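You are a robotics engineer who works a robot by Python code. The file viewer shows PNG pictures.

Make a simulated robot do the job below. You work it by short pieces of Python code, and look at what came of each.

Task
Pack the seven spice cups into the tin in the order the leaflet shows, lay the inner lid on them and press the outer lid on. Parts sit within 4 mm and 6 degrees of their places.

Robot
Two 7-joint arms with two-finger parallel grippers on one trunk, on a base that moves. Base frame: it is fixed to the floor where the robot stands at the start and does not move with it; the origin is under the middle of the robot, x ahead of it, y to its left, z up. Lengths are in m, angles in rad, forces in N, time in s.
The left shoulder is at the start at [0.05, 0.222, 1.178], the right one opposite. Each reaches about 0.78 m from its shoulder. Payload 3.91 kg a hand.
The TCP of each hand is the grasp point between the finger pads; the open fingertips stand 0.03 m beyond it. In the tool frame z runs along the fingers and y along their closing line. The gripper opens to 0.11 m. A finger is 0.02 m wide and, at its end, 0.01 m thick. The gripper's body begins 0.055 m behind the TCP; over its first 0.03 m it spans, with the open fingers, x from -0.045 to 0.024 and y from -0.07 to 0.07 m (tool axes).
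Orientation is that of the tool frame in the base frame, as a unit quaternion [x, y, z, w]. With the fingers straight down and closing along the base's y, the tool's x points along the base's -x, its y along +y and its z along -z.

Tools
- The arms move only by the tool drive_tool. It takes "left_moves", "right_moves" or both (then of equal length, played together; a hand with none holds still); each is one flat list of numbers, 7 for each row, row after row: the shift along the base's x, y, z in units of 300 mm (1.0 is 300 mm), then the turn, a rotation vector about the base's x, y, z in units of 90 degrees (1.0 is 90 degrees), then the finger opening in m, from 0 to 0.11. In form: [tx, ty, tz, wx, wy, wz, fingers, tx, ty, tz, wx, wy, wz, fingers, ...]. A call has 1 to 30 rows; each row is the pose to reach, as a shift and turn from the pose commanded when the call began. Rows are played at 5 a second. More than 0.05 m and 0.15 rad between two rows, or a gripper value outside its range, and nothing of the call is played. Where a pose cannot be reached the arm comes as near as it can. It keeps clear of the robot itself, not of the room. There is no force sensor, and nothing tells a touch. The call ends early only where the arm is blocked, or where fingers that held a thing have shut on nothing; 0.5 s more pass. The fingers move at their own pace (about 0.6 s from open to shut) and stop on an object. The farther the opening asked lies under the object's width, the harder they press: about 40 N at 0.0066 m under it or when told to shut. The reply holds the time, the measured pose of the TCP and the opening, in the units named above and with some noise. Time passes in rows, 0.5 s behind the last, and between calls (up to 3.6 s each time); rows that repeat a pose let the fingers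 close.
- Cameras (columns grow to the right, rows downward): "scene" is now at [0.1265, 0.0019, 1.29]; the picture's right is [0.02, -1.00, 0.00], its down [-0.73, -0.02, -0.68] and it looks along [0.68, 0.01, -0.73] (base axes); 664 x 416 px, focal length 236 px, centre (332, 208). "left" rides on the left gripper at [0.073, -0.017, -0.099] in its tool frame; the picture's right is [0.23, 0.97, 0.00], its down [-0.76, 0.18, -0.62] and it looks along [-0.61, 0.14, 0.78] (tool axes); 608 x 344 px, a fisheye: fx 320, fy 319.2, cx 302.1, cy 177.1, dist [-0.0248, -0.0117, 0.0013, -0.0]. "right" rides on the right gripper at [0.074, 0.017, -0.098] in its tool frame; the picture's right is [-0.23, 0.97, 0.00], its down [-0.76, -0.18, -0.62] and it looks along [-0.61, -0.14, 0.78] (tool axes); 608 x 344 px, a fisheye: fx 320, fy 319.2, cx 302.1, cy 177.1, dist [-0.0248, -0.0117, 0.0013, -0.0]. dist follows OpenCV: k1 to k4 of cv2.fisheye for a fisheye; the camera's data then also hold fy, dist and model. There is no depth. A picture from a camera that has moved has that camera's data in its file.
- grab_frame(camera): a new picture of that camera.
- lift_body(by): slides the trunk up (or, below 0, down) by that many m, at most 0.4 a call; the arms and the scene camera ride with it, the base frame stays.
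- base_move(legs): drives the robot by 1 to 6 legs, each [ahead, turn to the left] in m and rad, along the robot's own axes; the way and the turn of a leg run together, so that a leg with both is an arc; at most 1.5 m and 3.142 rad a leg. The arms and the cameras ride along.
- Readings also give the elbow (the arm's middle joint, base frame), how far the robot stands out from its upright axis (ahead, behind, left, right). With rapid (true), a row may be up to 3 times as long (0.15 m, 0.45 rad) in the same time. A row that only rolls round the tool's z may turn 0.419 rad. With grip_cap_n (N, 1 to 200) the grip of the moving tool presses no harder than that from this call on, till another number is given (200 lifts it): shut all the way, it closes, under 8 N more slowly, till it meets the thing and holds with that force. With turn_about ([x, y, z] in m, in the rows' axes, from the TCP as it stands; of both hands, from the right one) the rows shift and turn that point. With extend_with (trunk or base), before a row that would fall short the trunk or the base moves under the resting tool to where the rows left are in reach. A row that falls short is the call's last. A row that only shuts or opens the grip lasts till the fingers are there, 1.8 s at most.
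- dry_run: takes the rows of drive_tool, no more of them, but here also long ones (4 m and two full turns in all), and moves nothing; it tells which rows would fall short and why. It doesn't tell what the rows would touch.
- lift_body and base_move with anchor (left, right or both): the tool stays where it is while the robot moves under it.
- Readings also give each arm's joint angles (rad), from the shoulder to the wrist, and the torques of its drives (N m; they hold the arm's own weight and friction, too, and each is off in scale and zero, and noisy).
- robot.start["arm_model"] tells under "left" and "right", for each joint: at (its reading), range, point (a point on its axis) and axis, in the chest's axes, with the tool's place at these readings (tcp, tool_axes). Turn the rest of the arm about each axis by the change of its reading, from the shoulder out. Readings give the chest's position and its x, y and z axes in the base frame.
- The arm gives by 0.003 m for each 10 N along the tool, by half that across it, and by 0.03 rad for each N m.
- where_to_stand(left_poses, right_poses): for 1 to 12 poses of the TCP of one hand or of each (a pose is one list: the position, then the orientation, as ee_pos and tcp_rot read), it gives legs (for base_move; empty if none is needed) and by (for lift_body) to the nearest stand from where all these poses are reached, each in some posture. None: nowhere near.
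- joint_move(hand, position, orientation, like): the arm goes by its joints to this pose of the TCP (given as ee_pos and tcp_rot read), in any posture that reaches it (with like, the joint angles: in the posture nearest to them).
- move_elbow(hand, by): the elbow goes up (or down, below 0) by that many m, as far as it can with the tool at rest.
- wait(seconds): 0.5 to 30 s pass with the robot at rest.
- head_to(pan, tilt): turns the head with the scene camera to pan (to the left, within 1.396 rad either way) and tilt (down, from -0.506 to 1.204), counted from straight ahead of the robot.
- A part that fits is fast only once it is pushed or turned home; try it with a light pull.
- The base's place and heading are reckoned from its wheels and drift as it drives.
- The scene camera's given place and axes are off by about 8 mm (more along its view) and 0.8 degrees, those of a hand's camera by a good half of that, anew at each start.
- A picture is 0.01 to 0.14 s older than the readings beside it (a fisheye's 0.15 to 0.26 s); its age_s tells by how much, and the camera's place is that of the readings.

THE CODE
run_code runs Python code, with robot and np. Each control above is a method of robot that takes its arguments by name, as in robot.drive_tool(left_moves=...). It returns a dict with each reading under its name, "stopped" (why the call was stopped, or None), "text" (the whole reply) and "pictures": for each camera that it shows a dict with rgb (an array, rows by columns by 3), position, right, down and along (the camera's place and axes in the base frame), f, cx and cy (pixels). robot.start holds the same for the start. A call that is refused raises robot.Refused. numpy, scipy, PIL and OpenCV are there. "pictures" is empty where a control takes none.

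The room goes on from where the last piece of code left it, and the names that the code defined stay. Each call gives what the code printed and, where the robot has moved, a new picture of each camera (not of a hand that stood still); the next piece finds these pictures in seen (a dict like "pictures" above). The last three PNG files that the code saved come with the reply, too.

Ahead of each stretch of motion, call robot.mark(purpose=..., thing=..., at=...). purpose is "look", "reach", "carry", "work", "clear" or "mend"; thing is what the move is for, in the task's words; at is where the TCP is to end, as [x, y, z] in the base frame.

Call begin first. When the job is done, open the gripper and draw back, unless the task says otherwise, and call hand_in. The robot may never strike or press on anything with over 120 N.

Request:
begin()

```text
The code runs in /workdir/runs/start0.
time: 0.0
left_ee_pos: [0.2461, 0.5114, 1.1081]
left_tcp_rot: [0.0, 1.0, -0.001, 0.0]
left_grip_width: 0.11
left_joint angles: [0.689, 2.175, -0.702, 1.92, 2.026, -1.492, -0.063]
left_joint torques: [3.13, 8.54, 5.67, -3.1, 0.1, 0.06, -0.04]
left_elbow: [-0.0394, 0.4729, 1.3078]
right_ee_pos: [0.2754, -0.0497, 1.1978]
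right_tcp_rot: [0.001, 1.0, 0.001, 0.0]
right_grip_width: 0.11
right_joint angles: [2.091, 0.435, -1.326, 1.988, 2.203, -1.766, 1.677]
right_joint torques: [9.66, 0.37, 5.14, -3.53, -0.03, 0.15, 0.01]
right_elbow: [0.287, -0.3296, 1.3178]
trunk travel left (down, up): [-0.42, 0.062]
robot x, y, heading: [-0.0024, 0.0014, 0.001]
stands out: [0.353, 0.293, 0.581, 0.391]
chest position: [0.0007, 0.0008, 1.1775]
chest axes: [[1.0, 0.0, 0.0], [0.0, 1.0, 0.0], [0.0, 0.0, 1.0]]
head pan, tilt: [0.021, 0.826]
at 0 s; pictures: scene, right, left
```

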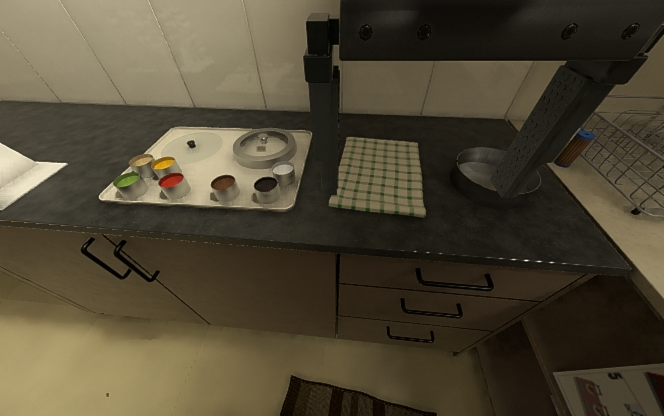

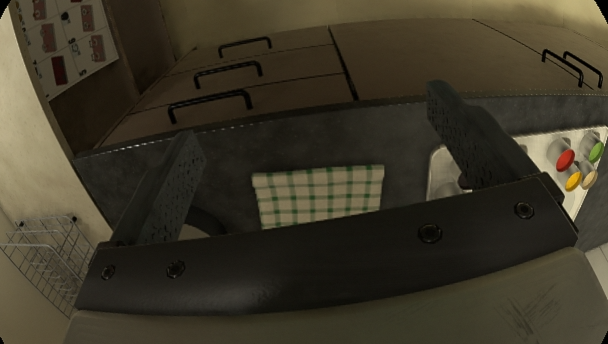

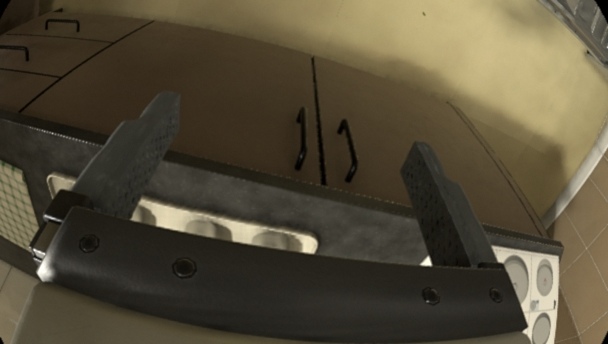

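```python
import json
from PIL import Image
S=robot.start
for k,v in S.items():
    if k not in('pictures',): print(k, v if k!='text' else '')
for c,p in S['pictures'].items():
    print(c,{k:v for k,v in p.items() if k!='rgb'})
def save(p,name,box=None,s=2):
    im=Image.fromarray(np.asarray(p['rgb'] if isinstance(p,dict) else p).astype(np.uint8))
    if box: im=im.crop(box)
    im=im.resize((int(im.width*s),int(im.height*s)),Image.LANCZOS)
    im.save(name)
save(S['pictures']['scene'],'a.png',s=2.5)
save(S['pictures']['scene'],'b.png',(80,100,340,240),s=6)
print([m for m in dir(robot) if not m.startswith('_')])
```

```text
stopped None
text 
time 0.0
left_ee_pos [0.2461, 0.5114, 1.1081]
left_tcp_rot [0.0, 1.0, -0.001, 0.0]
left_grip_width 0.11
left_joint angles [0.689, 2.175, -0.702, 1.92, 2.026, -1.492, -0.063]
left_joint torques [3.13, 8.54, 5.67, -3.1, 0.1, 0.06, -0.04]
left_elbow [-0.0394, 0.4729, 1.3078]
right_ee_pos [0.2754, -0.0497, 1.1978]
right_tcp_rot [0.001, 1.0, 0.001, 0.0]
right_grip_width 0.11
right_joint angles [2.091, 0.435, -1.326, 1.988, 2.203, -1.766, 1.677]
right_joint torques [9.66, 0.37, 5.14, -3.53, -0.03, 0.15, 0.01]
right_elbow [0.287, -0.3296, 1.3178]
trunk travel left (down, up) [-0.42, 0.062]
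robot x, y, heading [-0.0024, 0.0014, 0.001]
stands out [0.353, 0.293, 0.581, 0.391]
chest position [0.0007, 0.0008, 1.1775]
chest axes [[1.0, 0.0, 0.0], [0.0, 1.0, 0.0], [0.0, 0.0, 1.0]]
head pan, tilt [0.021, 0.826]
arm_model {'left': {'at': [0.6901, 2.1752, -0.70127, 1.91986, 2.0258, -1.49313, -0.06336], 'range': [[-1.15192, 2.96706], [-0.40143, 2.56563], [-2.56563, 2.56563], [0.03491, 2.51327], [-2.86234, 2.86234], [-2.00713, 2.00713], [-3.00197, 3.00197]], 'point': [[0.05, 0.1578, 0.0], [0.05, 0.2222, 0.0], [0.0177, 0.2957, 0.0391], [-0.0391, 0.4744, 0.132], [0.0521, 0.4982, 0.1336], [0.247, 0.5106, 0.1184], [0.247, 0.5106, 0.0634]], 'axis': [[0.0, -1.0, 0.0], [0.7711, 0.0, 0.6367], [0.3618, -0.8228, -0.4382], [-0.0973, 0.4342, -0.8956], [-0.995, -0.0631, 0.0775], [0.0633, -0.998, -0.0001], [-0.0001, -0.0001, 1.0]], 'slides': [False, False, False, False, False, False, False], 'tcp': [0.247, 0.5106, -0.0716], 'tool_axes': [[-1.0, 0.0, -0.0001], [0.0, 1.0, 0.0001], [0.0001, 0.0001, -1.0]]}, 'right': {'at': [2.0916, 0.43406, -1.32697, 1.98758, 2.2033, -1.76627, 1.67796], 'range': [[-1.15192, 2.96706], [-0.40143, 2.56563], [-2.56563, 2.56563], [0.03491, 2.51327], [-2.86234, 2.86234], [-2.00713, 2.00713], [-3.00197, 3.00197]], 'point': [[0.05, -0.1578, 0.0], [0.05, -0.2222, 0.0], [0.1203, -0.2598, 0.0403], [0.2889, -0.3298, 0.1426], [0.2955, -0.2405, 0.1721], [0.275, -0.0495, 0.2102], [0.275, -0.0495, 0.1552]], 'axis': [[0.0, -1.0, 0.0], [0.4976, 0.0, -0.8674], [0.7869, -0.4206, 0.4515], [-0.571, -0.219, 0.7912], [-0.1048, 0.9753, 0.1944], [0.9943, 0.1068, 0.0], [0.0, 0.0001, -1.0]], 'slides': [False, False, False, False, False, False, False], 'tcp': [0.275, -0.0495, 0.0202], 'tool_axes': [[-1.0, 0.0001, 0.0], [0.0001, 1.0, 0.0001], [0.0, 0.0001, -1.0]]}}
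scene {'position': array([0.1265, 0.0019, 1.29  ]), 'right': array([ 0.0216, -0.9998,  0.    ]), 'down': array([-0.7347, -0.0158, -0.6782]), 'along': array([ 0.678 ,  0.0146, -0.7349]), 'f': 235.9, 'cx': 332.0, 'cy': 208.0, 'age_s': 0.094}
right {'position': array([ 0.2013, -0.0324,  1.2958]), 'right': array([0.2275, 0.9737, 0.001 ]), 'down': array([ 0.761 , -0.1785,  0.6238]), 'along': array([ 0.6076, -0.1411, -0.7816]), 'f': 320.0, 'cx': 302.1, 'cy': 177.1, 'fy': 319.2, 'dist': array([-0.0248, -0.0117,  0.0013, -0.    ]), 'model': 'fisheye', 'age_s': 0.223}
left {'position': array([0.1734, 0.4933, 1.2049]), 'right': array([-2.284e-01,  9.735e-01,  2.000e-04]), 'down': array([0.7617, 0.1786, 0.6229]), 'along': array([ 0.6064,  0.1425, -0.7823]), 'f': 320.0, 'cx': 302.1, 'cy': 177.1, 'fy': 319.2, 'dist': array([-0.0248, -0.0117,  0.0013, -0.    ]), 'model': 'fisheye', 'age_s': 0.213}
['Refused', 'start']
at 0 s; pictures: a.png, b.png
```

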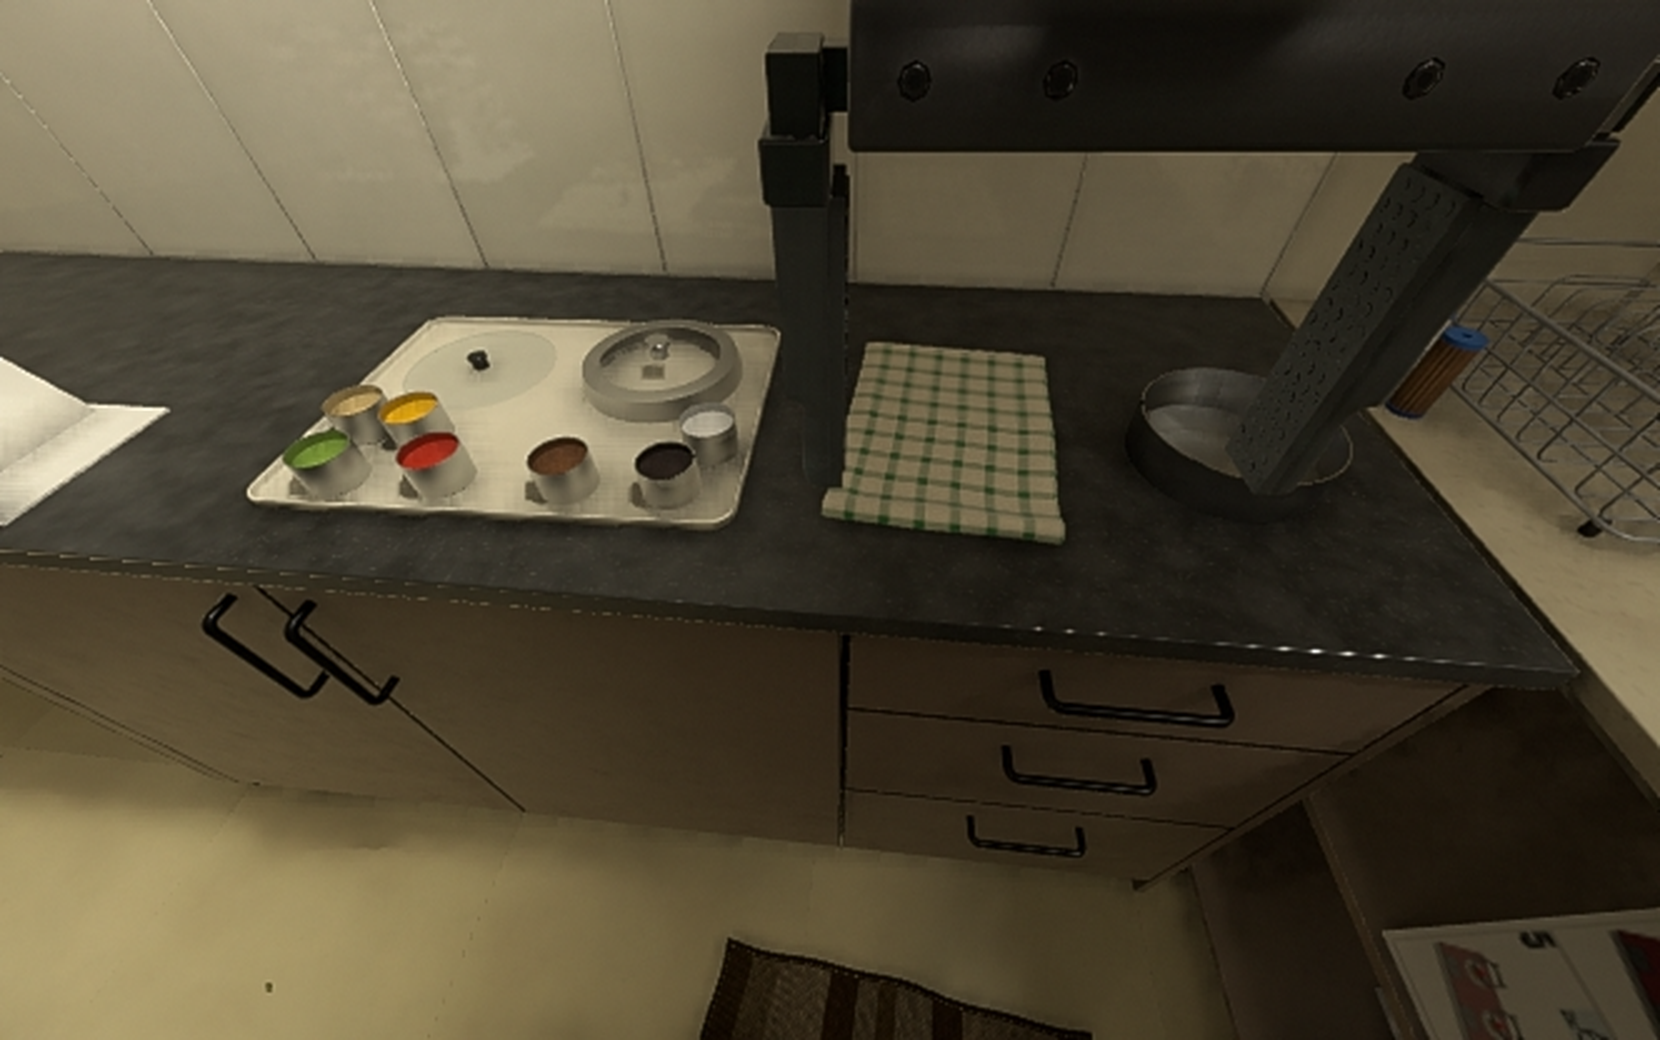

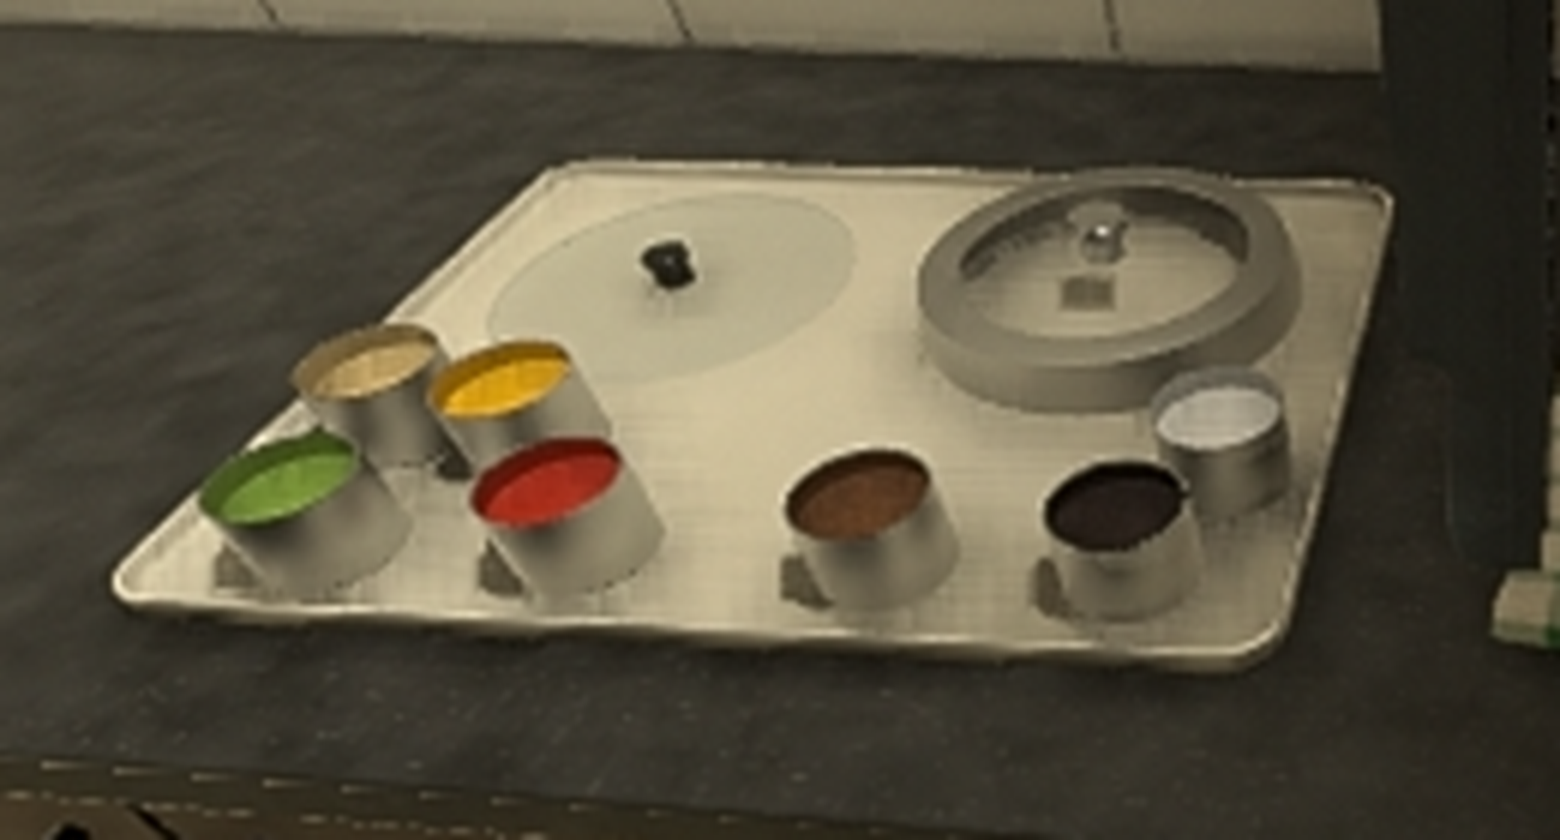

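```python
robot.mark(purpose="look",thing="leaflet",at=[0.2461,0.5114,1.1081])
r=robot.head_to(pan=0.95,tilt=0.55)
print(r['text'])
p=robot.grab_frame(camera='scene')
print(p.keys())
p=p['pictures']['scene']; leaf0=p
save(p,'a.png',s=2.5)
save(S['pictures']['left'],'b.png',s=2.5)
```

```text
time: 1.6
left_ee_pos: [0.2461, 0.5114, 1.1081]
left_tcp_rot: [0.0, 1.0, -0.001, 0.0]
left_grip_width: 0.11
left_joint angles: [0.689, 2.175, -0.702, 1.92, 2.026, -1.492, -0.063]
left_joint torques: [3.17, 8.54, 5.79, -3.19, 0.08, 0.07, -0.03]
left_elbow: [-0.0394, 0.4729, 1.3078]
right_ee_pos: [0.2754, -0.0497, 1.1978]
right_tcp_rot: [0.001, 1.0, 0.001, 0.0]
right_grip_width: 0.11
right_joint angles: [2.091, 0.435, -1.326, 1.988, 2.203, -1.766, 1.677]
right_joint torques: [9.71, 0.15, 4.87, -4.02, -0.05, 0.15, 0.0]
right_elbow: [0.287, -0.3296, 1.3178]
trunk travel left (down, up): [-0.42, 0.062]
robot x, y, heading: [-0.0024, 0.0014, 0.001]
stands out: [0.353, 0.293, 0.581, 0.391]
chest position: [0.0007, 0.0008, 1.1775]
chest axes: [[1.0, 0.0, 0.0], [0.0, 1.0, 0.0], [0.0, 0.0, 1.0]]
head pan, tilt: [0.949, 0.552]
dict_keys(['stopped', 'text', 'taken', 'pictures'])
at 2 s; pictures: scene, a.png, b.png
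```

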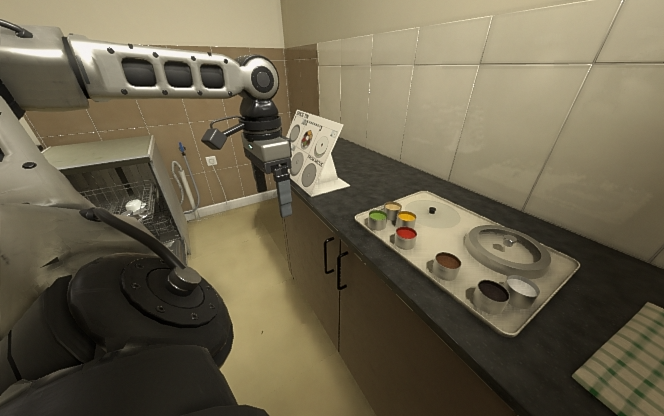

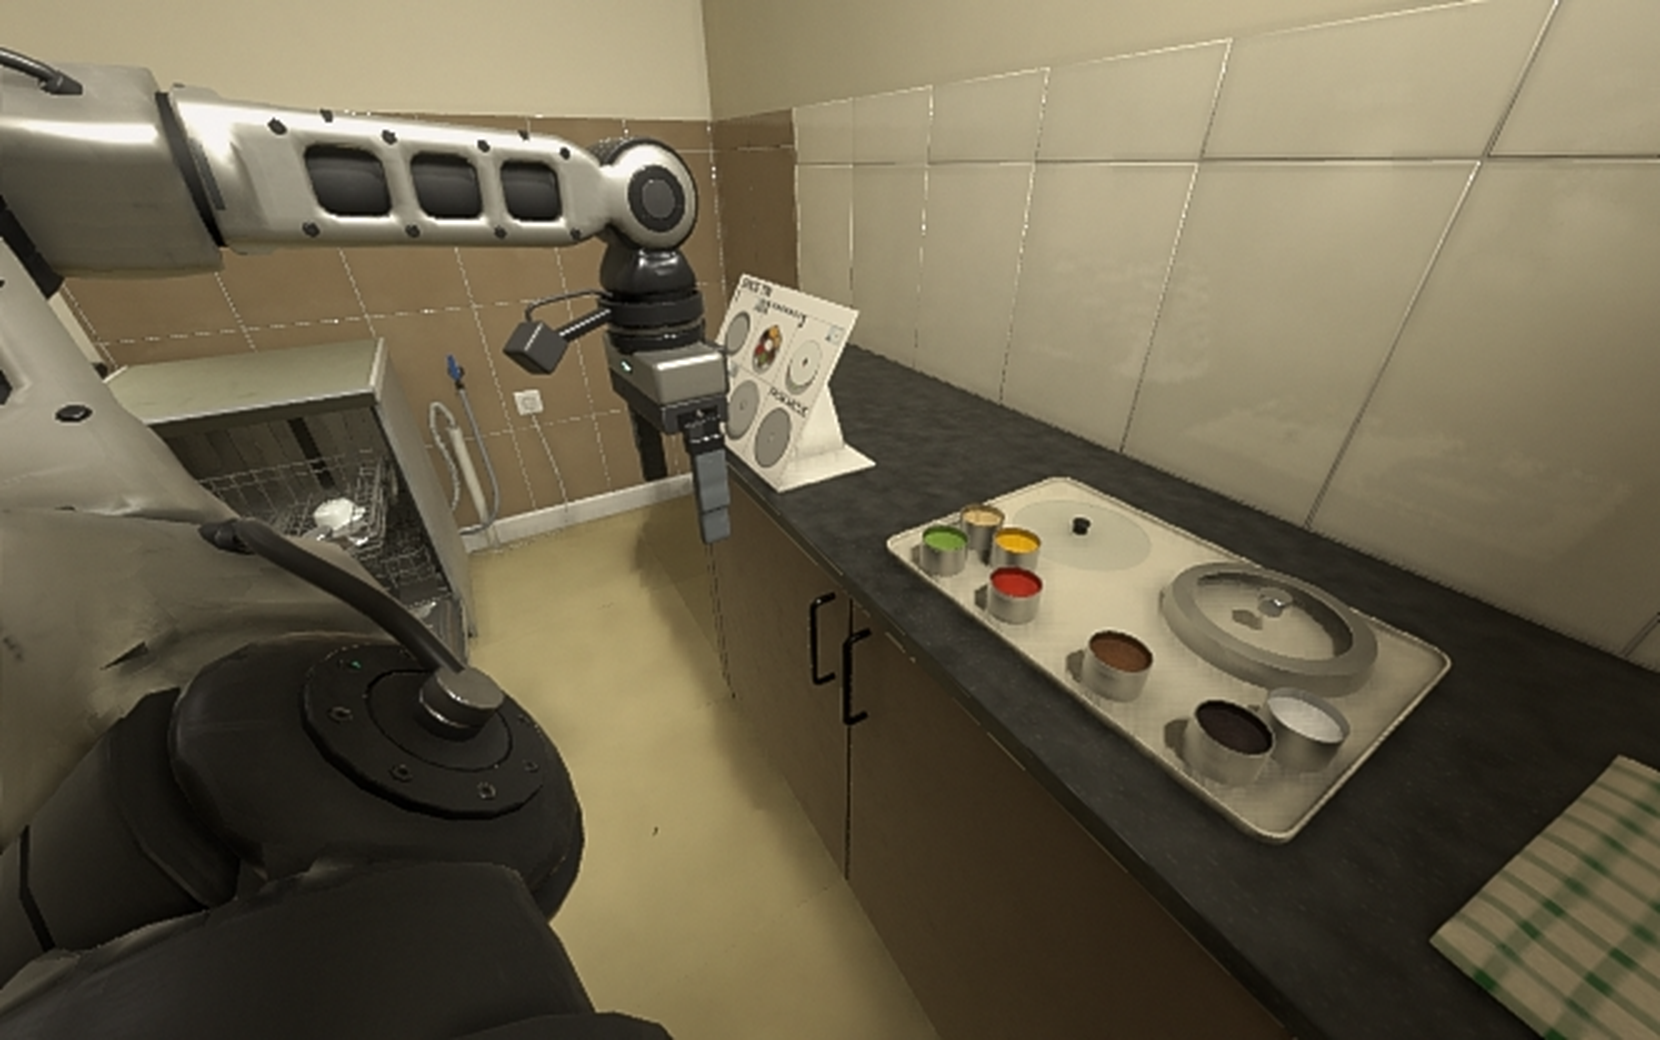

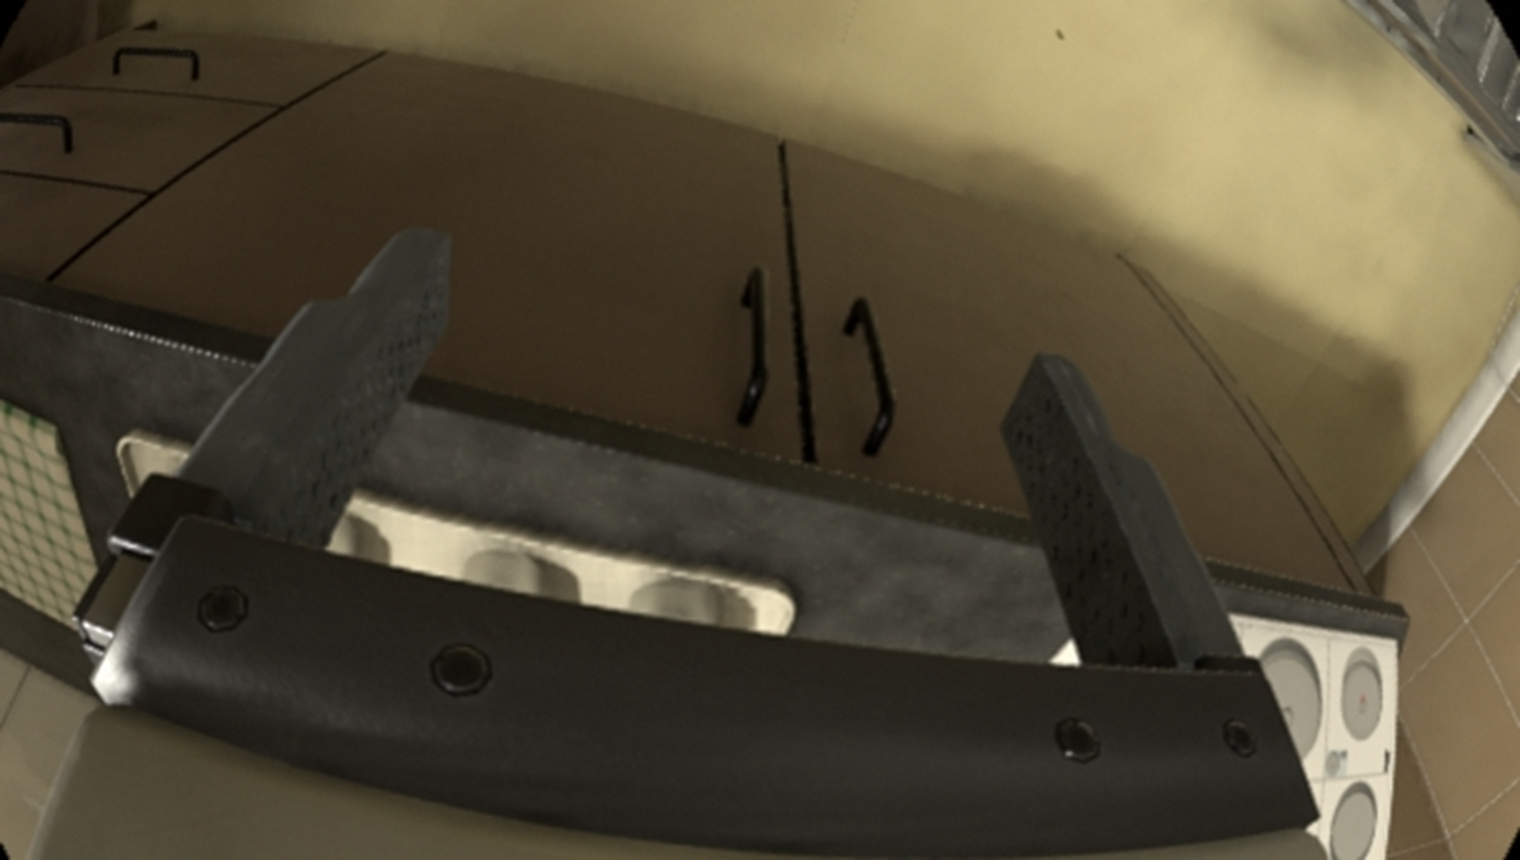

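```python
def grab(cam,n=1):
    ps=[robot.grab_frame(camera=cam)['pictures'][cam] for _ in range(n)]
    p=dict(ps[-1]); p['rgb']=np.mean([q['rgb'].astype(float) for q in ps],0)
    for k in('position','right','down','along'): p[k]=np.mean([q[k] for q in ps],0)
    return p
import time
t=time.time()
leaf1=grab('scene',6)
print(time.time()-t)
print({k:v for k,v in leaf1.items() if k!='rgb'})
save(leaf1,'a.png',(270,100,370,205),s=12)
save(leaf1,'b.png',(340,175,600,345),s=6)
```

```text
2.8567440509796143
{'position': array([0.0974, 0.0803, 1.3155]), 'right': array([ 0.8134, -0.5818,  0.    ]), 'down': array([-0.3046, -0.4258, -0.852 ]), 'along': array([ 0.4957,  0.693 , -0.5235]), 'f': 235.9, 'cx': 332.0, 'cy': 208.0, 'age_s': 0.086}
at 2 s; pictures: a.png, b.png
```

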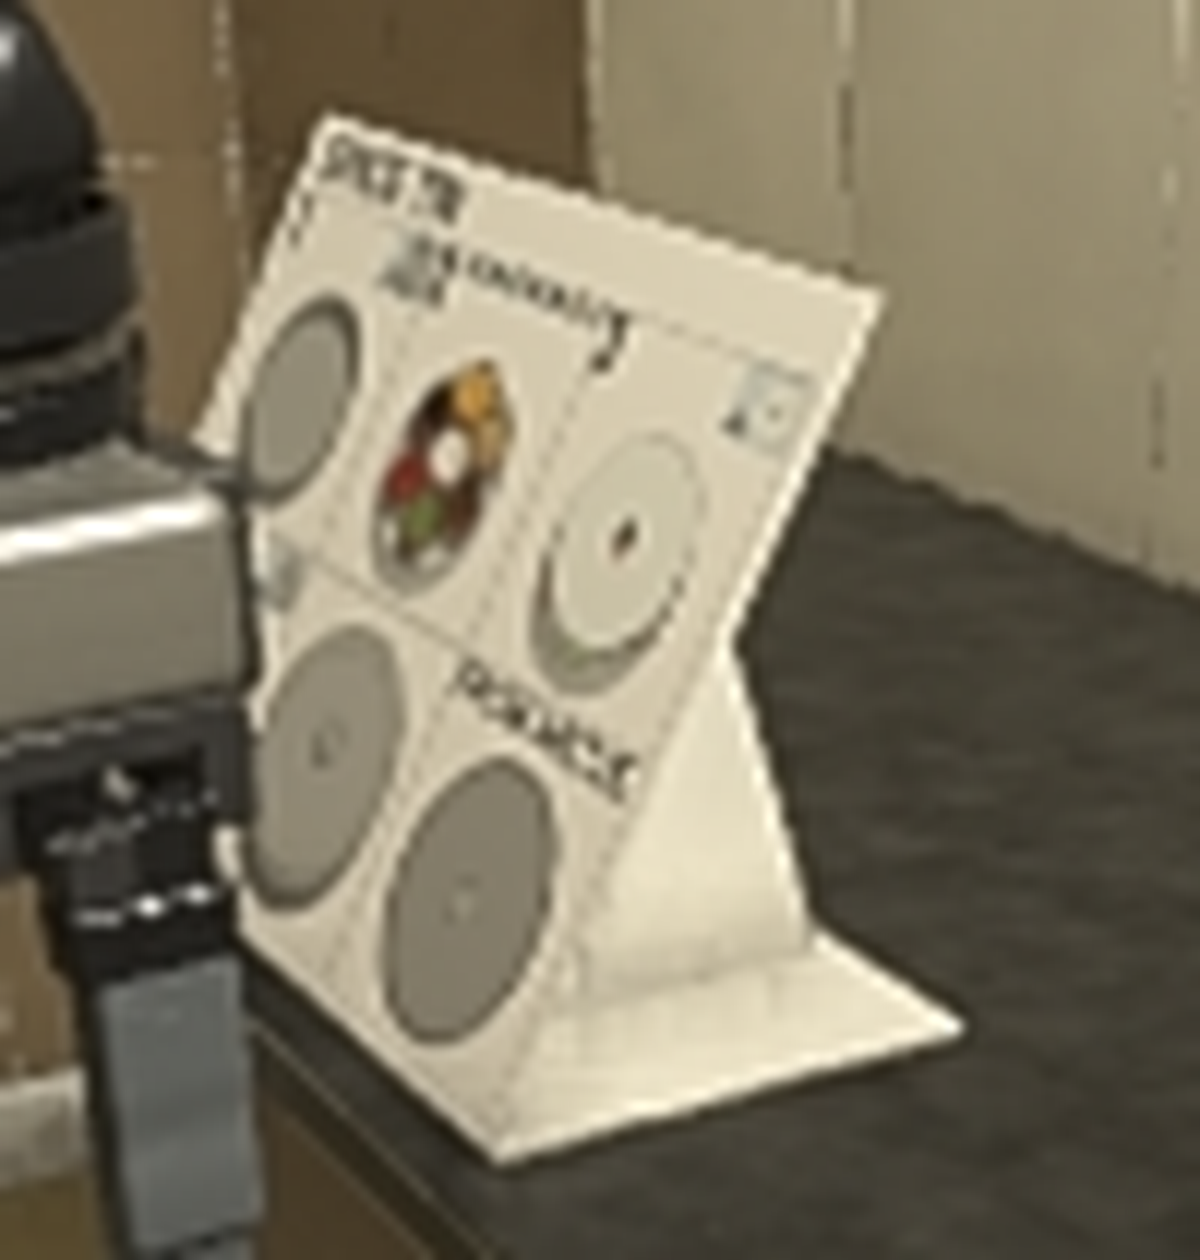

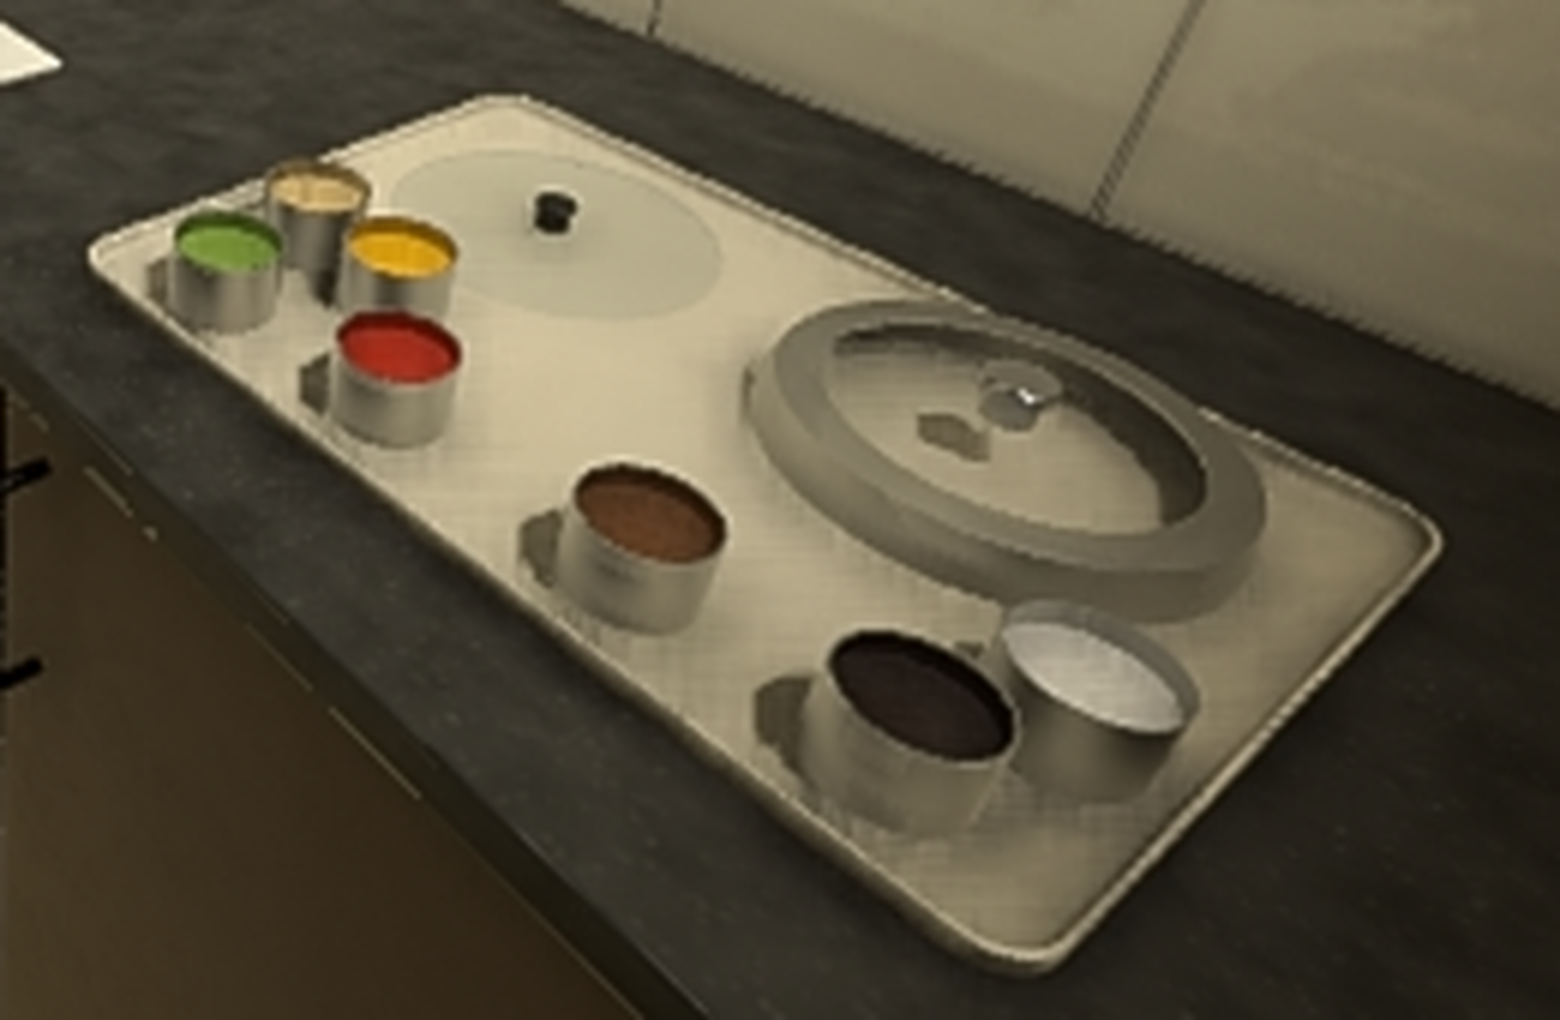

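```python
import cv2
from scipy.spatial.transform import Rotation as Rot
from scipy.optimize import least_squares
def camR(p): return np.array([p['right'],p['down'],p['along']]).T
def ray(p,u,v):
    if p.get('model')=='fisheye':
        x=(u-p['cx'])/p['f']; y=(v-p['cy'])/p['fy']; td=np.hypot(x,y); th=td; k=p['dist']
        for _ in range(20): th=td/(1+k[0]*th**2+k[1]*th**4+k[2]*th**6+k[3]*th**8)
        d=np.array([np.sin(th)*x/max(td,1e-9),np.sin(th)*y/max(td,1e-9),np.cos(th)])
    else:
        d=np.array([(u-p['cx'])/p['f'],(v-p['cy'])/p['f'],1.])
    d=camR(p)@d
    return d/np.linalg.norm(d)
def proj(p,P):
    P=np.atleast_2d(P); c=(P-p['position'])@camR(p)
    if p.get('model')=='fisheye':
        r=np.hypot(c[:,0],c[:,1]); th=np.arctan2(r,c[:,2]); k=p['dist']
        td=th*(1+k[0]*th**2+k[1]*th**4+k[2]*th**6+k[3]*th**8)
        return np.c_[p['cx']+p['f']*td*c[:,0]/np.maximum(r,1e-9),p['cy']+p['fy']*td*c[:,1]/np.maximum(r,1e-9)]
    return np.c_[p['cx']+p['f']*c[:,0]/c[:,2],p['cy']+p['f']*c[:,1]/c[:,2]]
def onz(p,u,v,z):
    d=ray(p,u,v); return p['position']+d*(z-p['position'][2])/d[2]
def tri(obs):
    A=np.zeros((3,3));b=np.zeros(3)
    for p,u,v in obs:
        d=ray(p,u,v);M=np.eye(3)-np.outer(d,d);A+=M;b+=M@p['position']
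    X=np.linalg.solve(A,b)
    return X,[np.round(proj(p,X)[0]-(u,v),1) for p,u,v in obs]
np.set_printoptions(precision=4,suppress=True,linewidth=160)
s0=S['pictures']['scene'];l0=S['pictures']['left'];r0=S['pictures']['right']
# red, green, yellow, tan centre
print('red',tri([(s0,80+547/6,100+485/6),(leaf1,340+398/6,175+352/6),(r0,565.5,160)]))
print('green',tri([(s0,80+283/6,100+484/6),(leaf1,340+227/6,175+246/6),(r0,596,152)]))
print('yellow',tri([(s0,80+505/6,100+386/6),(leaf1,340+400/6,175+253/6),(r0,573,180.5)]))
print('tray FL',tri([(s0,80+112/6,100+590/6),(leaf1,340+90/6,175+258/6),(l0,794/2.5,590/2.5)]))
print('tray FR',tri([(s0,80+1265/6,100+655/6),(leaf1,340+1030/6,175+972/6),(l0,122/2.5,437/2.5),(r0,433,149)]))
print('cloth FR',tri([(s0,1063/2.5,540/2.5),(r0,252,173)]))
print('cloth FL',tri([(s0,823/2.5,515/2.5),(r0,384,165)]))
print('counter corner',tri([(s0,1575/2.5,672/2.5),(r0,73,155)]))
save(r0,'a.png',s=2.5)
```

```text
red (array([0.5179, 0.3555, 0.9574]), [array([ 2.7, -3.8]), array([-1.2, -1.6]), array([-0.9, -5.9])])
green (array([0.5252, 0.461 , 0.9499]), [array([ 3.2, -3.8]), array([-1.1, -1.3]), array([-0.7, -5.2])])
yellow (array([0.58  , 0.4049, 0.9544]), [array([ 2.2, -3.5]), array([-1.1, -1.1]), array([-0.7, -4.9])])
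tray FL (array([0.5548, 0.6053, 0.8568]), [array([ 6.4, -1.9]), array([-4.1, -2. ]), array([-2.2, -2.1])])
tray FR (array([0.5271, 0.1092, 0.8638]), [array([ 1.5, -4. ]), array([-12.5,  -7.6]), array([-2.6, -4.2]), array([-7.1,  0.8])])
cloth FR (array([ 0.4737, -0.186 ,  0.9017]), [array([-4.3, -2.9]), array([-6.1, -3. ])])
cloth FL (array([0.5253, 0.0237, 0.8751]), [array([-2.6, -2.9]), array([-4.6, -3.5])])
counter corner (array([ 0.3557, -0.5227,  0.8968]), [array([-12. ,  -3.2]), array([-6.4, -1.2])])
at 2 s; pictures: a.png
```

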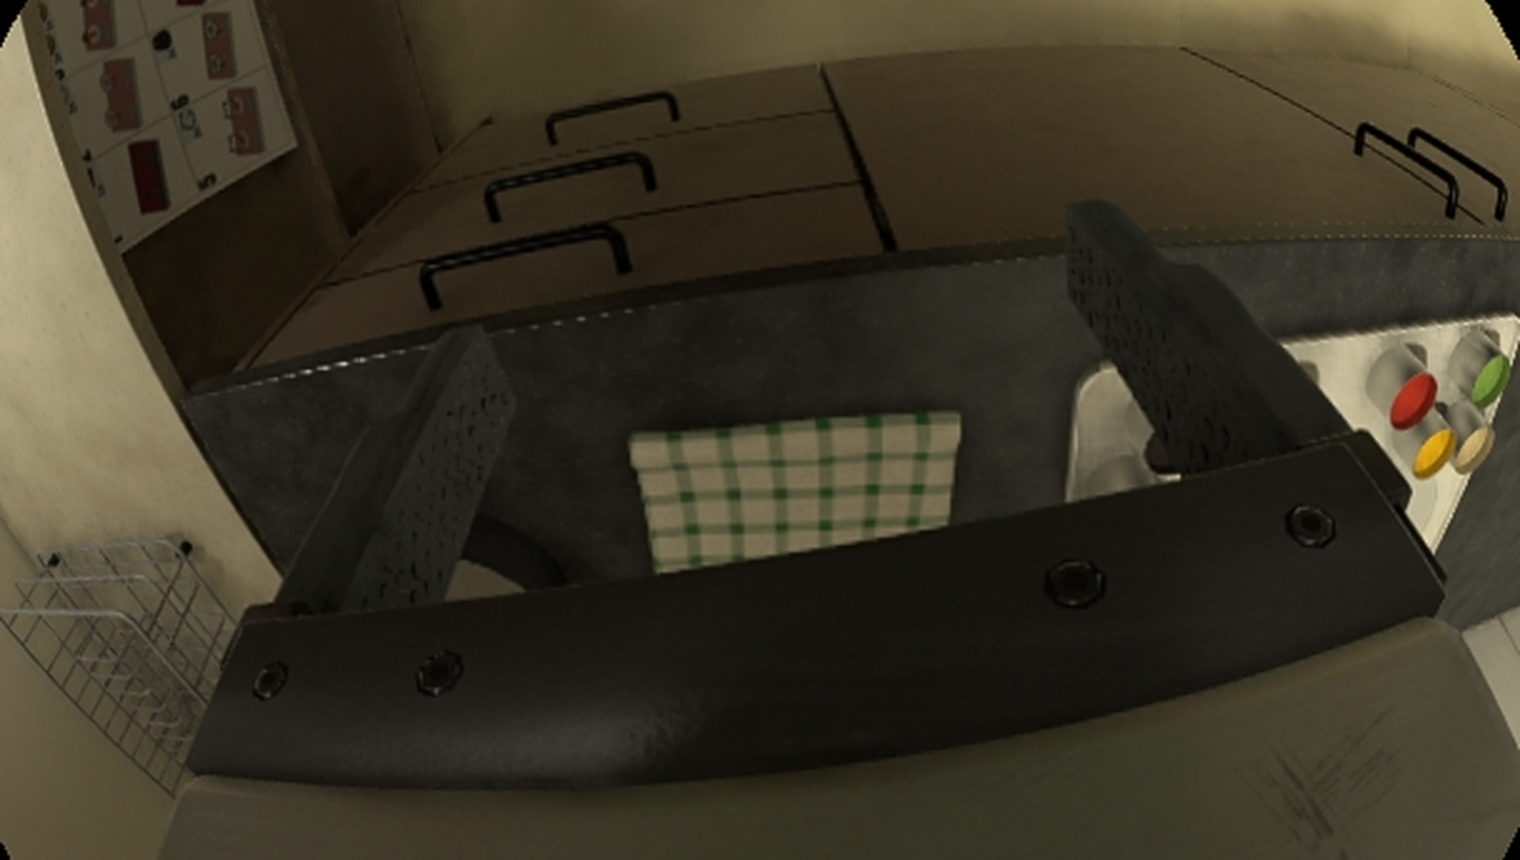

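```python
for z in(0.86,):
    print('leaf bottom right',onz(leaf1,270+500/12,100+1163/12,z),'foot back right',onz(leaf1,270+965/12,100+1025/12,z),onz(s0,168/2.5,410/2.5,z))
    print('leaf bottom edge',onz(leaf1,270+240/12,100+935/12,z))
    print('counter edge',onz(s0,0,548/2.5,z),onz(s0,332,245,z),onz(s0,1575/2.5,672/2.5,z))
    print('wall',onz(s0,0,253/2.5,z),onz(s0,1265/2.5,297/2.5,z))
    print('tin rim',[onz(s0,u/2.5,v/2.5,z+.06) for u,v in[(1141,400),(1200,369),(1352,450),(1300,487)]])
    for n,(u,v) in dict(red=(547,485),green=(283,480),yellow=(503,382),tan=(368,364),brown=(858,496),black=(1115,505),white=(1218,410),ilid=(665,250),olid=(1100,220)).items():
        print(n,onz(s0,80+u/6,100+v/6,z+.045))
# leaflet plane
A=onz(leaf1,270+500/12,100+1163/12,0.86)
for n,(u,v) in dict(TR=(885,290),TL=(325,113),cups=(445,470)).items():
    d=ray(leaf1,270+u/12,100+v/12)
    for tilt in(20,25,30):
        nrm=np.array([-np.cos(np.radians(tilt)),0.05,np.sin(np.radians(tilt))])
        t=(A-leaf1['position'])@nrm/(d@nrm); print(n,tilt,leaf1['position']+t*d)
```

```text
leaf bottom right [0.5119 0.7993 0.86  ] foot back right [0.7038 0.7898 0.86  ] [0.6854 0.8075 0.86  ]
leaf bottom edge [0.5253 1.0146 0.86  ]
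counter edge [0.47   0.7984 0.86  ] [0.4141 0.0081 0.86  ] [ 0.3704 -0.5901  0.86  ]
wall [1.1116 1.4379 0.86  ] [ 0.9998 -0.6424  0.86  ]
tin rim [array([ 0.6465, -0.3139,  0.92  ]), array([ 0.7064, -0.3993,  0.92  ]), array([ 0.57  , -0.4891,  0.92  ]), array([ 0.5174, -0.4129,  0.92  ])]
red [0.5649 0.4111 0.905 ]
green [0.5657 0.5223 0.905 ]
yellow [0.634  0.4648 0.905 ]
tan [0.646  0.5329 0.905 ]
brown [0.5608 0.28   0.905 ]
black [0.5576 0.1733 0.905 ]
white [0.6208 0.1414 0.905 ]
ilid [0.7432 0.4386 0.905 ]
olid [0.776  0.2275 0.905 ]
TR 20 [0.61   0.7288 1.1399]
TR 25 [0.6361 0.7619 1.131 ]
TR 30 [0.6628 0.7956 1.1219]
TL 20 [0.6288 1.0922 1.1385]
TL 25 [0.6565 1.1449 1.1292]
TL 30 [0.6849 1.199  1.1198]
cups 20 [0.587  0.9431 1.0456]
cups 25 [0.6037 0.9724 1.0364]
cups 30 [0.6201 1.0014 1.0273]
at 2 s; pictures: none, as the robot has not moved
```

```python
AM=S['arm_model']
def fk(h,q,full=False):
    m=AM[h]; R=np.eye(3); t=np.zeros(3); pts=[]
    for i in range(7):
        a=np.array(m['axis'][i]);a/=np.linalg.norm(a);p=np.array(m['point'][i])
        pts.append(R@p+t)
        Ri=Rot.from_rotvec(a*(q[i]-m['at'][i])).as_matrix()
        t=t+R@(p-Ri@p); R=R@Ri
    P=R@np.array(m['tcp'])+t; RT=R@np.array(m['tool_axes']).T
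    return (P,RT,pts) if full else (P,RT)
R0=np.diag([-1.,1,-1])
def Rz(a): return Rot.from_euler('z',a,degrees=True).as_matrix()
def Ry(a): return Rot.from_euler('y',a,degrees=True).as_matrix()
def ori(yaw,pitch=0): return Rz(yaw)@Ry(-pitch)@R0
def quat(R): return Rot.from_matrix(R).as_quat()
def pose(P,R): return [float(x) for x in list(P)+list(quat(R))]
for h in('left','right'):
    for pts in ([((0.566,0.522,0.92),45),((0.646,0.533,0.92),45),((0.743,0.439,.91),30),((0.776,.2275,.93),0),((0.61,-0.46,.93),-50),((0.67,-0.40,.93),-50)],
                [((0.566,0.522,0.92),45),((0.61,-0.40,.93),-50)],
                [((0.85,0.1,0.95),0)],[((0.9,0.1,0.95),0)],[((0.95,0.1,0.95),0)]):
        try:
            r=robot.where_to_stand(**{h+'_poses':[pose(P,ori(y)) for P,y in pts]})
            print(h,r['text'])
        except robot.Refused as e: print('ref',e)
m=AM['left'];P=np.array(m['point']);print(np.linalg.norm(P[3]-P[1]),np.linalg.norm(P[5]-P[3]))
for q4 in(0.035,0.2,0.3,0.4,0.5,0.6,0.8,1.0):
    q=list(m['at']);q[3]=q4;_,_,pts=fk('left',q,True);print(q4,np.linalg.norm(pts[5]-pts[1]))
```

```text
left legs: None
by: None
left legs: None
by: None
left legs: [[0.0, 0.983], [0.2704, 0.0], [0.0, -2.553]]
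by: 0.0
left legs: [[0.0, 0.983], [0.2704, 0.0], [0.0, -2.553]]
by: 0.0
left legs: None
by: None
right legs: None
by: None
right legs: [[0.0, 0.983], [0.2704, 0.0], [0.0, -0.459]]
by: 0.0
right legs: [[0.0, 0.983], [0.2704, 0.0], [0.0, 0.065]]
by: 0.0
right legs: [[0.0, 0.983], [0.2704, 0.0], [0.0, 0.065]]
by: 0.0
right legs: None
by: None
0.2982744541525472 0.2887015933451009
0.035 0.5862187795888438
0.2 0.5866813652190518
0.3 0.5850190279425457
0.4 0.5818948421747754
0.5 0.5773166231508498
0.6 0.571295823661841
0.8 0.5549903032440978
1.0 0.5331413554865153
at 2 s; pictures: scene
```

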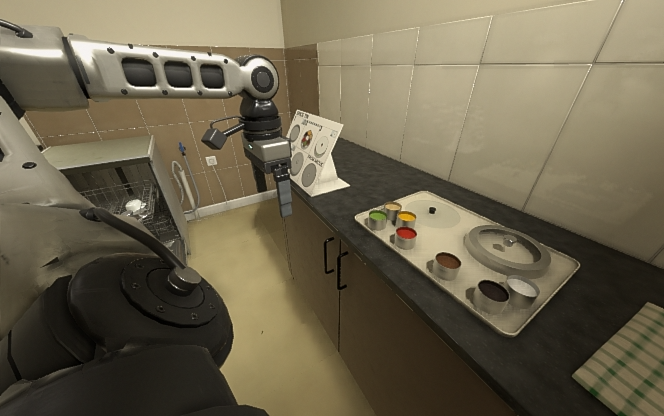

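```python
robot.mark(purpose="look",thing="room between the base and the counter",at=[0.2461,0.5114,1.1081])
r=robot.head_to(pan=0.35,tilt=1.2)
s1=grab('scene',4)
l0=grab('left',4); r0=grab('right',4)
save(s1,'a.png',s=2.5)
```

```text
at 3 s; pictures: scene, a.png
```

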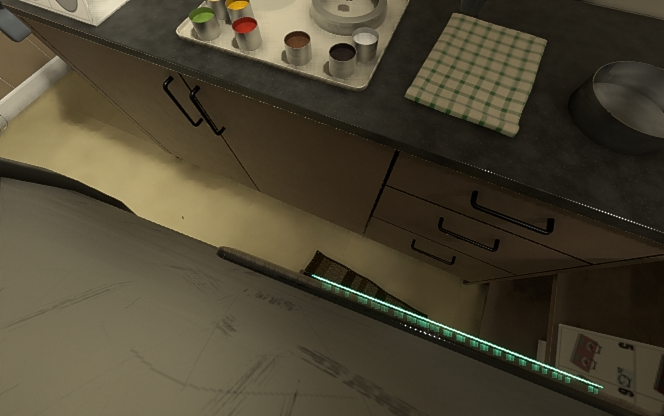

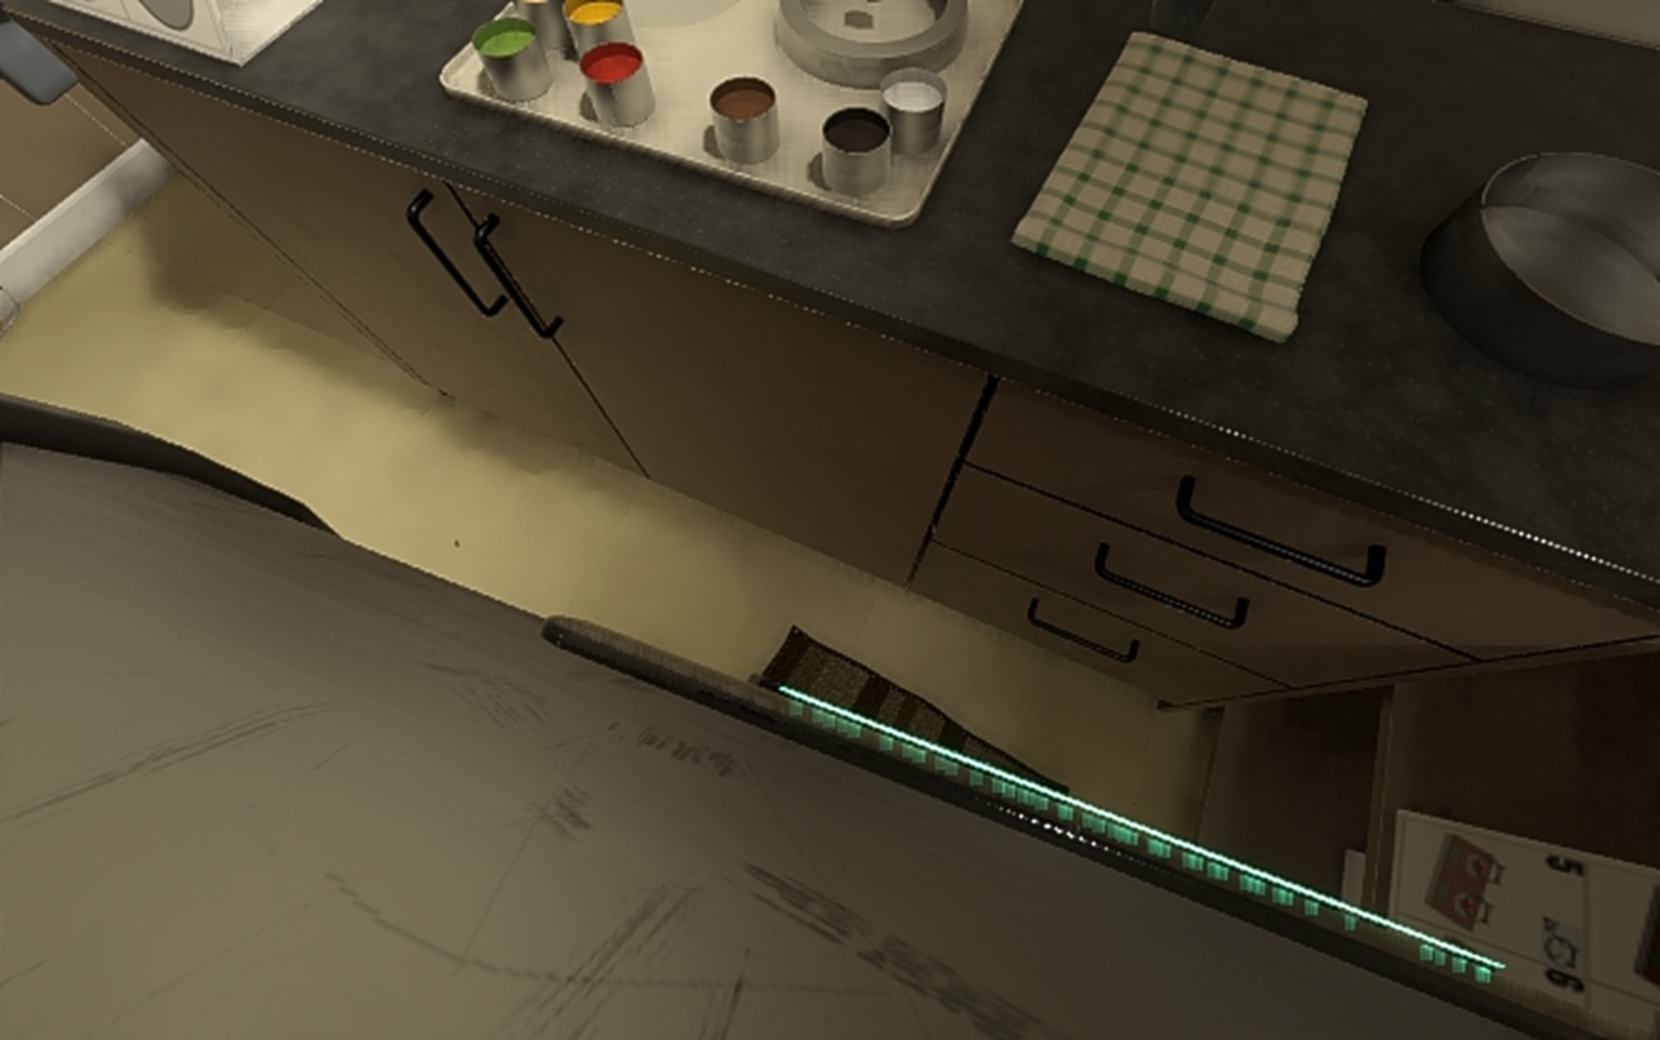

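```python
for uv in[(648,477),(908,586),(1158,703),(428,385),(755,680),(1070,793),(795,627),(1200,840)]:
    print(uv,onz(s1,uv[0]/2.5,uv[1]/2.5,0),onz(s1,uv[0]/2.5,uv[1]/2.5,0.2))
for uv in[(525,811),(843,846),(1135,880)]: print('s0',onz(s0,uv[0]/2.5,uv[1]/2.5,0))
print('l0',onz(l0,782/2.5,142/2.5,0),onz(l0,385/2.5,52/2.5,0))
print('r0',onz(r0,1182/2.5,47/2.5,0),onz(r0,822/2.5,65/2.5,0))
k=2.5
print('gap top L',tri([(s1,447/k,183/k),(s0,257/k,588/k),(l0,810/k,462/k)]))
print('gap top R',tri([(s1,993/k,379/k),(s0,846/k,635/k),(l0,50/k,279/k),(r0,891/k,250/k)]))
print('drawer gap',tri([(s1,958/k,462/k),(s0,845/k,708/k),(l0,152/k,193/k),(r0,864/k,183/k)]))
print('cloth FL',tri([(s1,1013/k,240/k),(s0,823/k,514/k),(l0,55/k,425/k),(r0,959/k,412/k)]))
print('leaf corner',tri([(s1,243/k,64/k),(leaf1,270+500/12,100+1163/12),(s0,2/k,526/k)]))
```

```text
(648, 477) [0.5119 0.6309 0.    ] [0.446  0.5342 0.2   ]
(908, 586) [ 0.4699 -0.0254  0.    ] [ 0.4107 -0.0181  0.2   ]
(1158, 703) [ 0.4104 -0.5802  0.    ] [ 0.3606 -0.485   0.2   ]
(428, 385) [0.5521 1.2667 0.    ] [0.4798 1.0693 0.2   ]
(755, 680) [ 0.1688  0.2132 -0.    ] [0.1573 0.1826 0.2   ]
(1070, 793) [ 0.1824 -0.4452  0.    ] [ 0.1687 -0.3714  0.2   ]
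(795, 627) [0.3002 0.1753 0.    ] [0.2679 0.1508 0.2   ]
(1200, 840) [ 0.1869 -0.6933  0.    ] [ 0.1725 -0.5802  0.2   ]
s0 [0.4935 0.6337 0.    ]
s0 [ 0.4431 -0.0169  0.    ]
s0 [ 0.3968 -0.5731  0.    ]
l0 [0.5191 0.6171 0.    ] [ 0.4702 -0.0381  0.    ]
r0 [0.5183 0.6573 0.    ] [0.4766 0.0146 0.    ]
gap top L (array([0.485 , 0.6036, 0.8002]), [array([-0.4,  1.4]), array([ 0.2, -4.3]), array([ 0.2, -4.7])])
gap top R (array([ 0.4449, -0.0031,  0.7979]), [array([-4.1,  0.8]), array([-1.5, -5.2]), array([-0.4, -4.5]), array([-5.7,  1.2])])
drawer gap (array([ 0.4445, -0.005 ,  0.6407]), [array([-2.4, -1. ]), array([-1.3, -4.8]), array([ 0.2, -3. ]), array([-5.6, -2.3])])
cloth FL (array([0.5453, 0.0217, 0.8587]), [array([-4.9,  1.8]), array([-1.4, -3.7]), array([-0.9, -1.4]), array([-6.2,  0.5])])
leaf corner (array([0.4233, 0.6525, 0.95  ]), [array([-1. , -1.7]), array([-1. ,  1.2]), array([ 1.3, -1.2])])
at 3 s; pictures: none, as the robot has not moved
```

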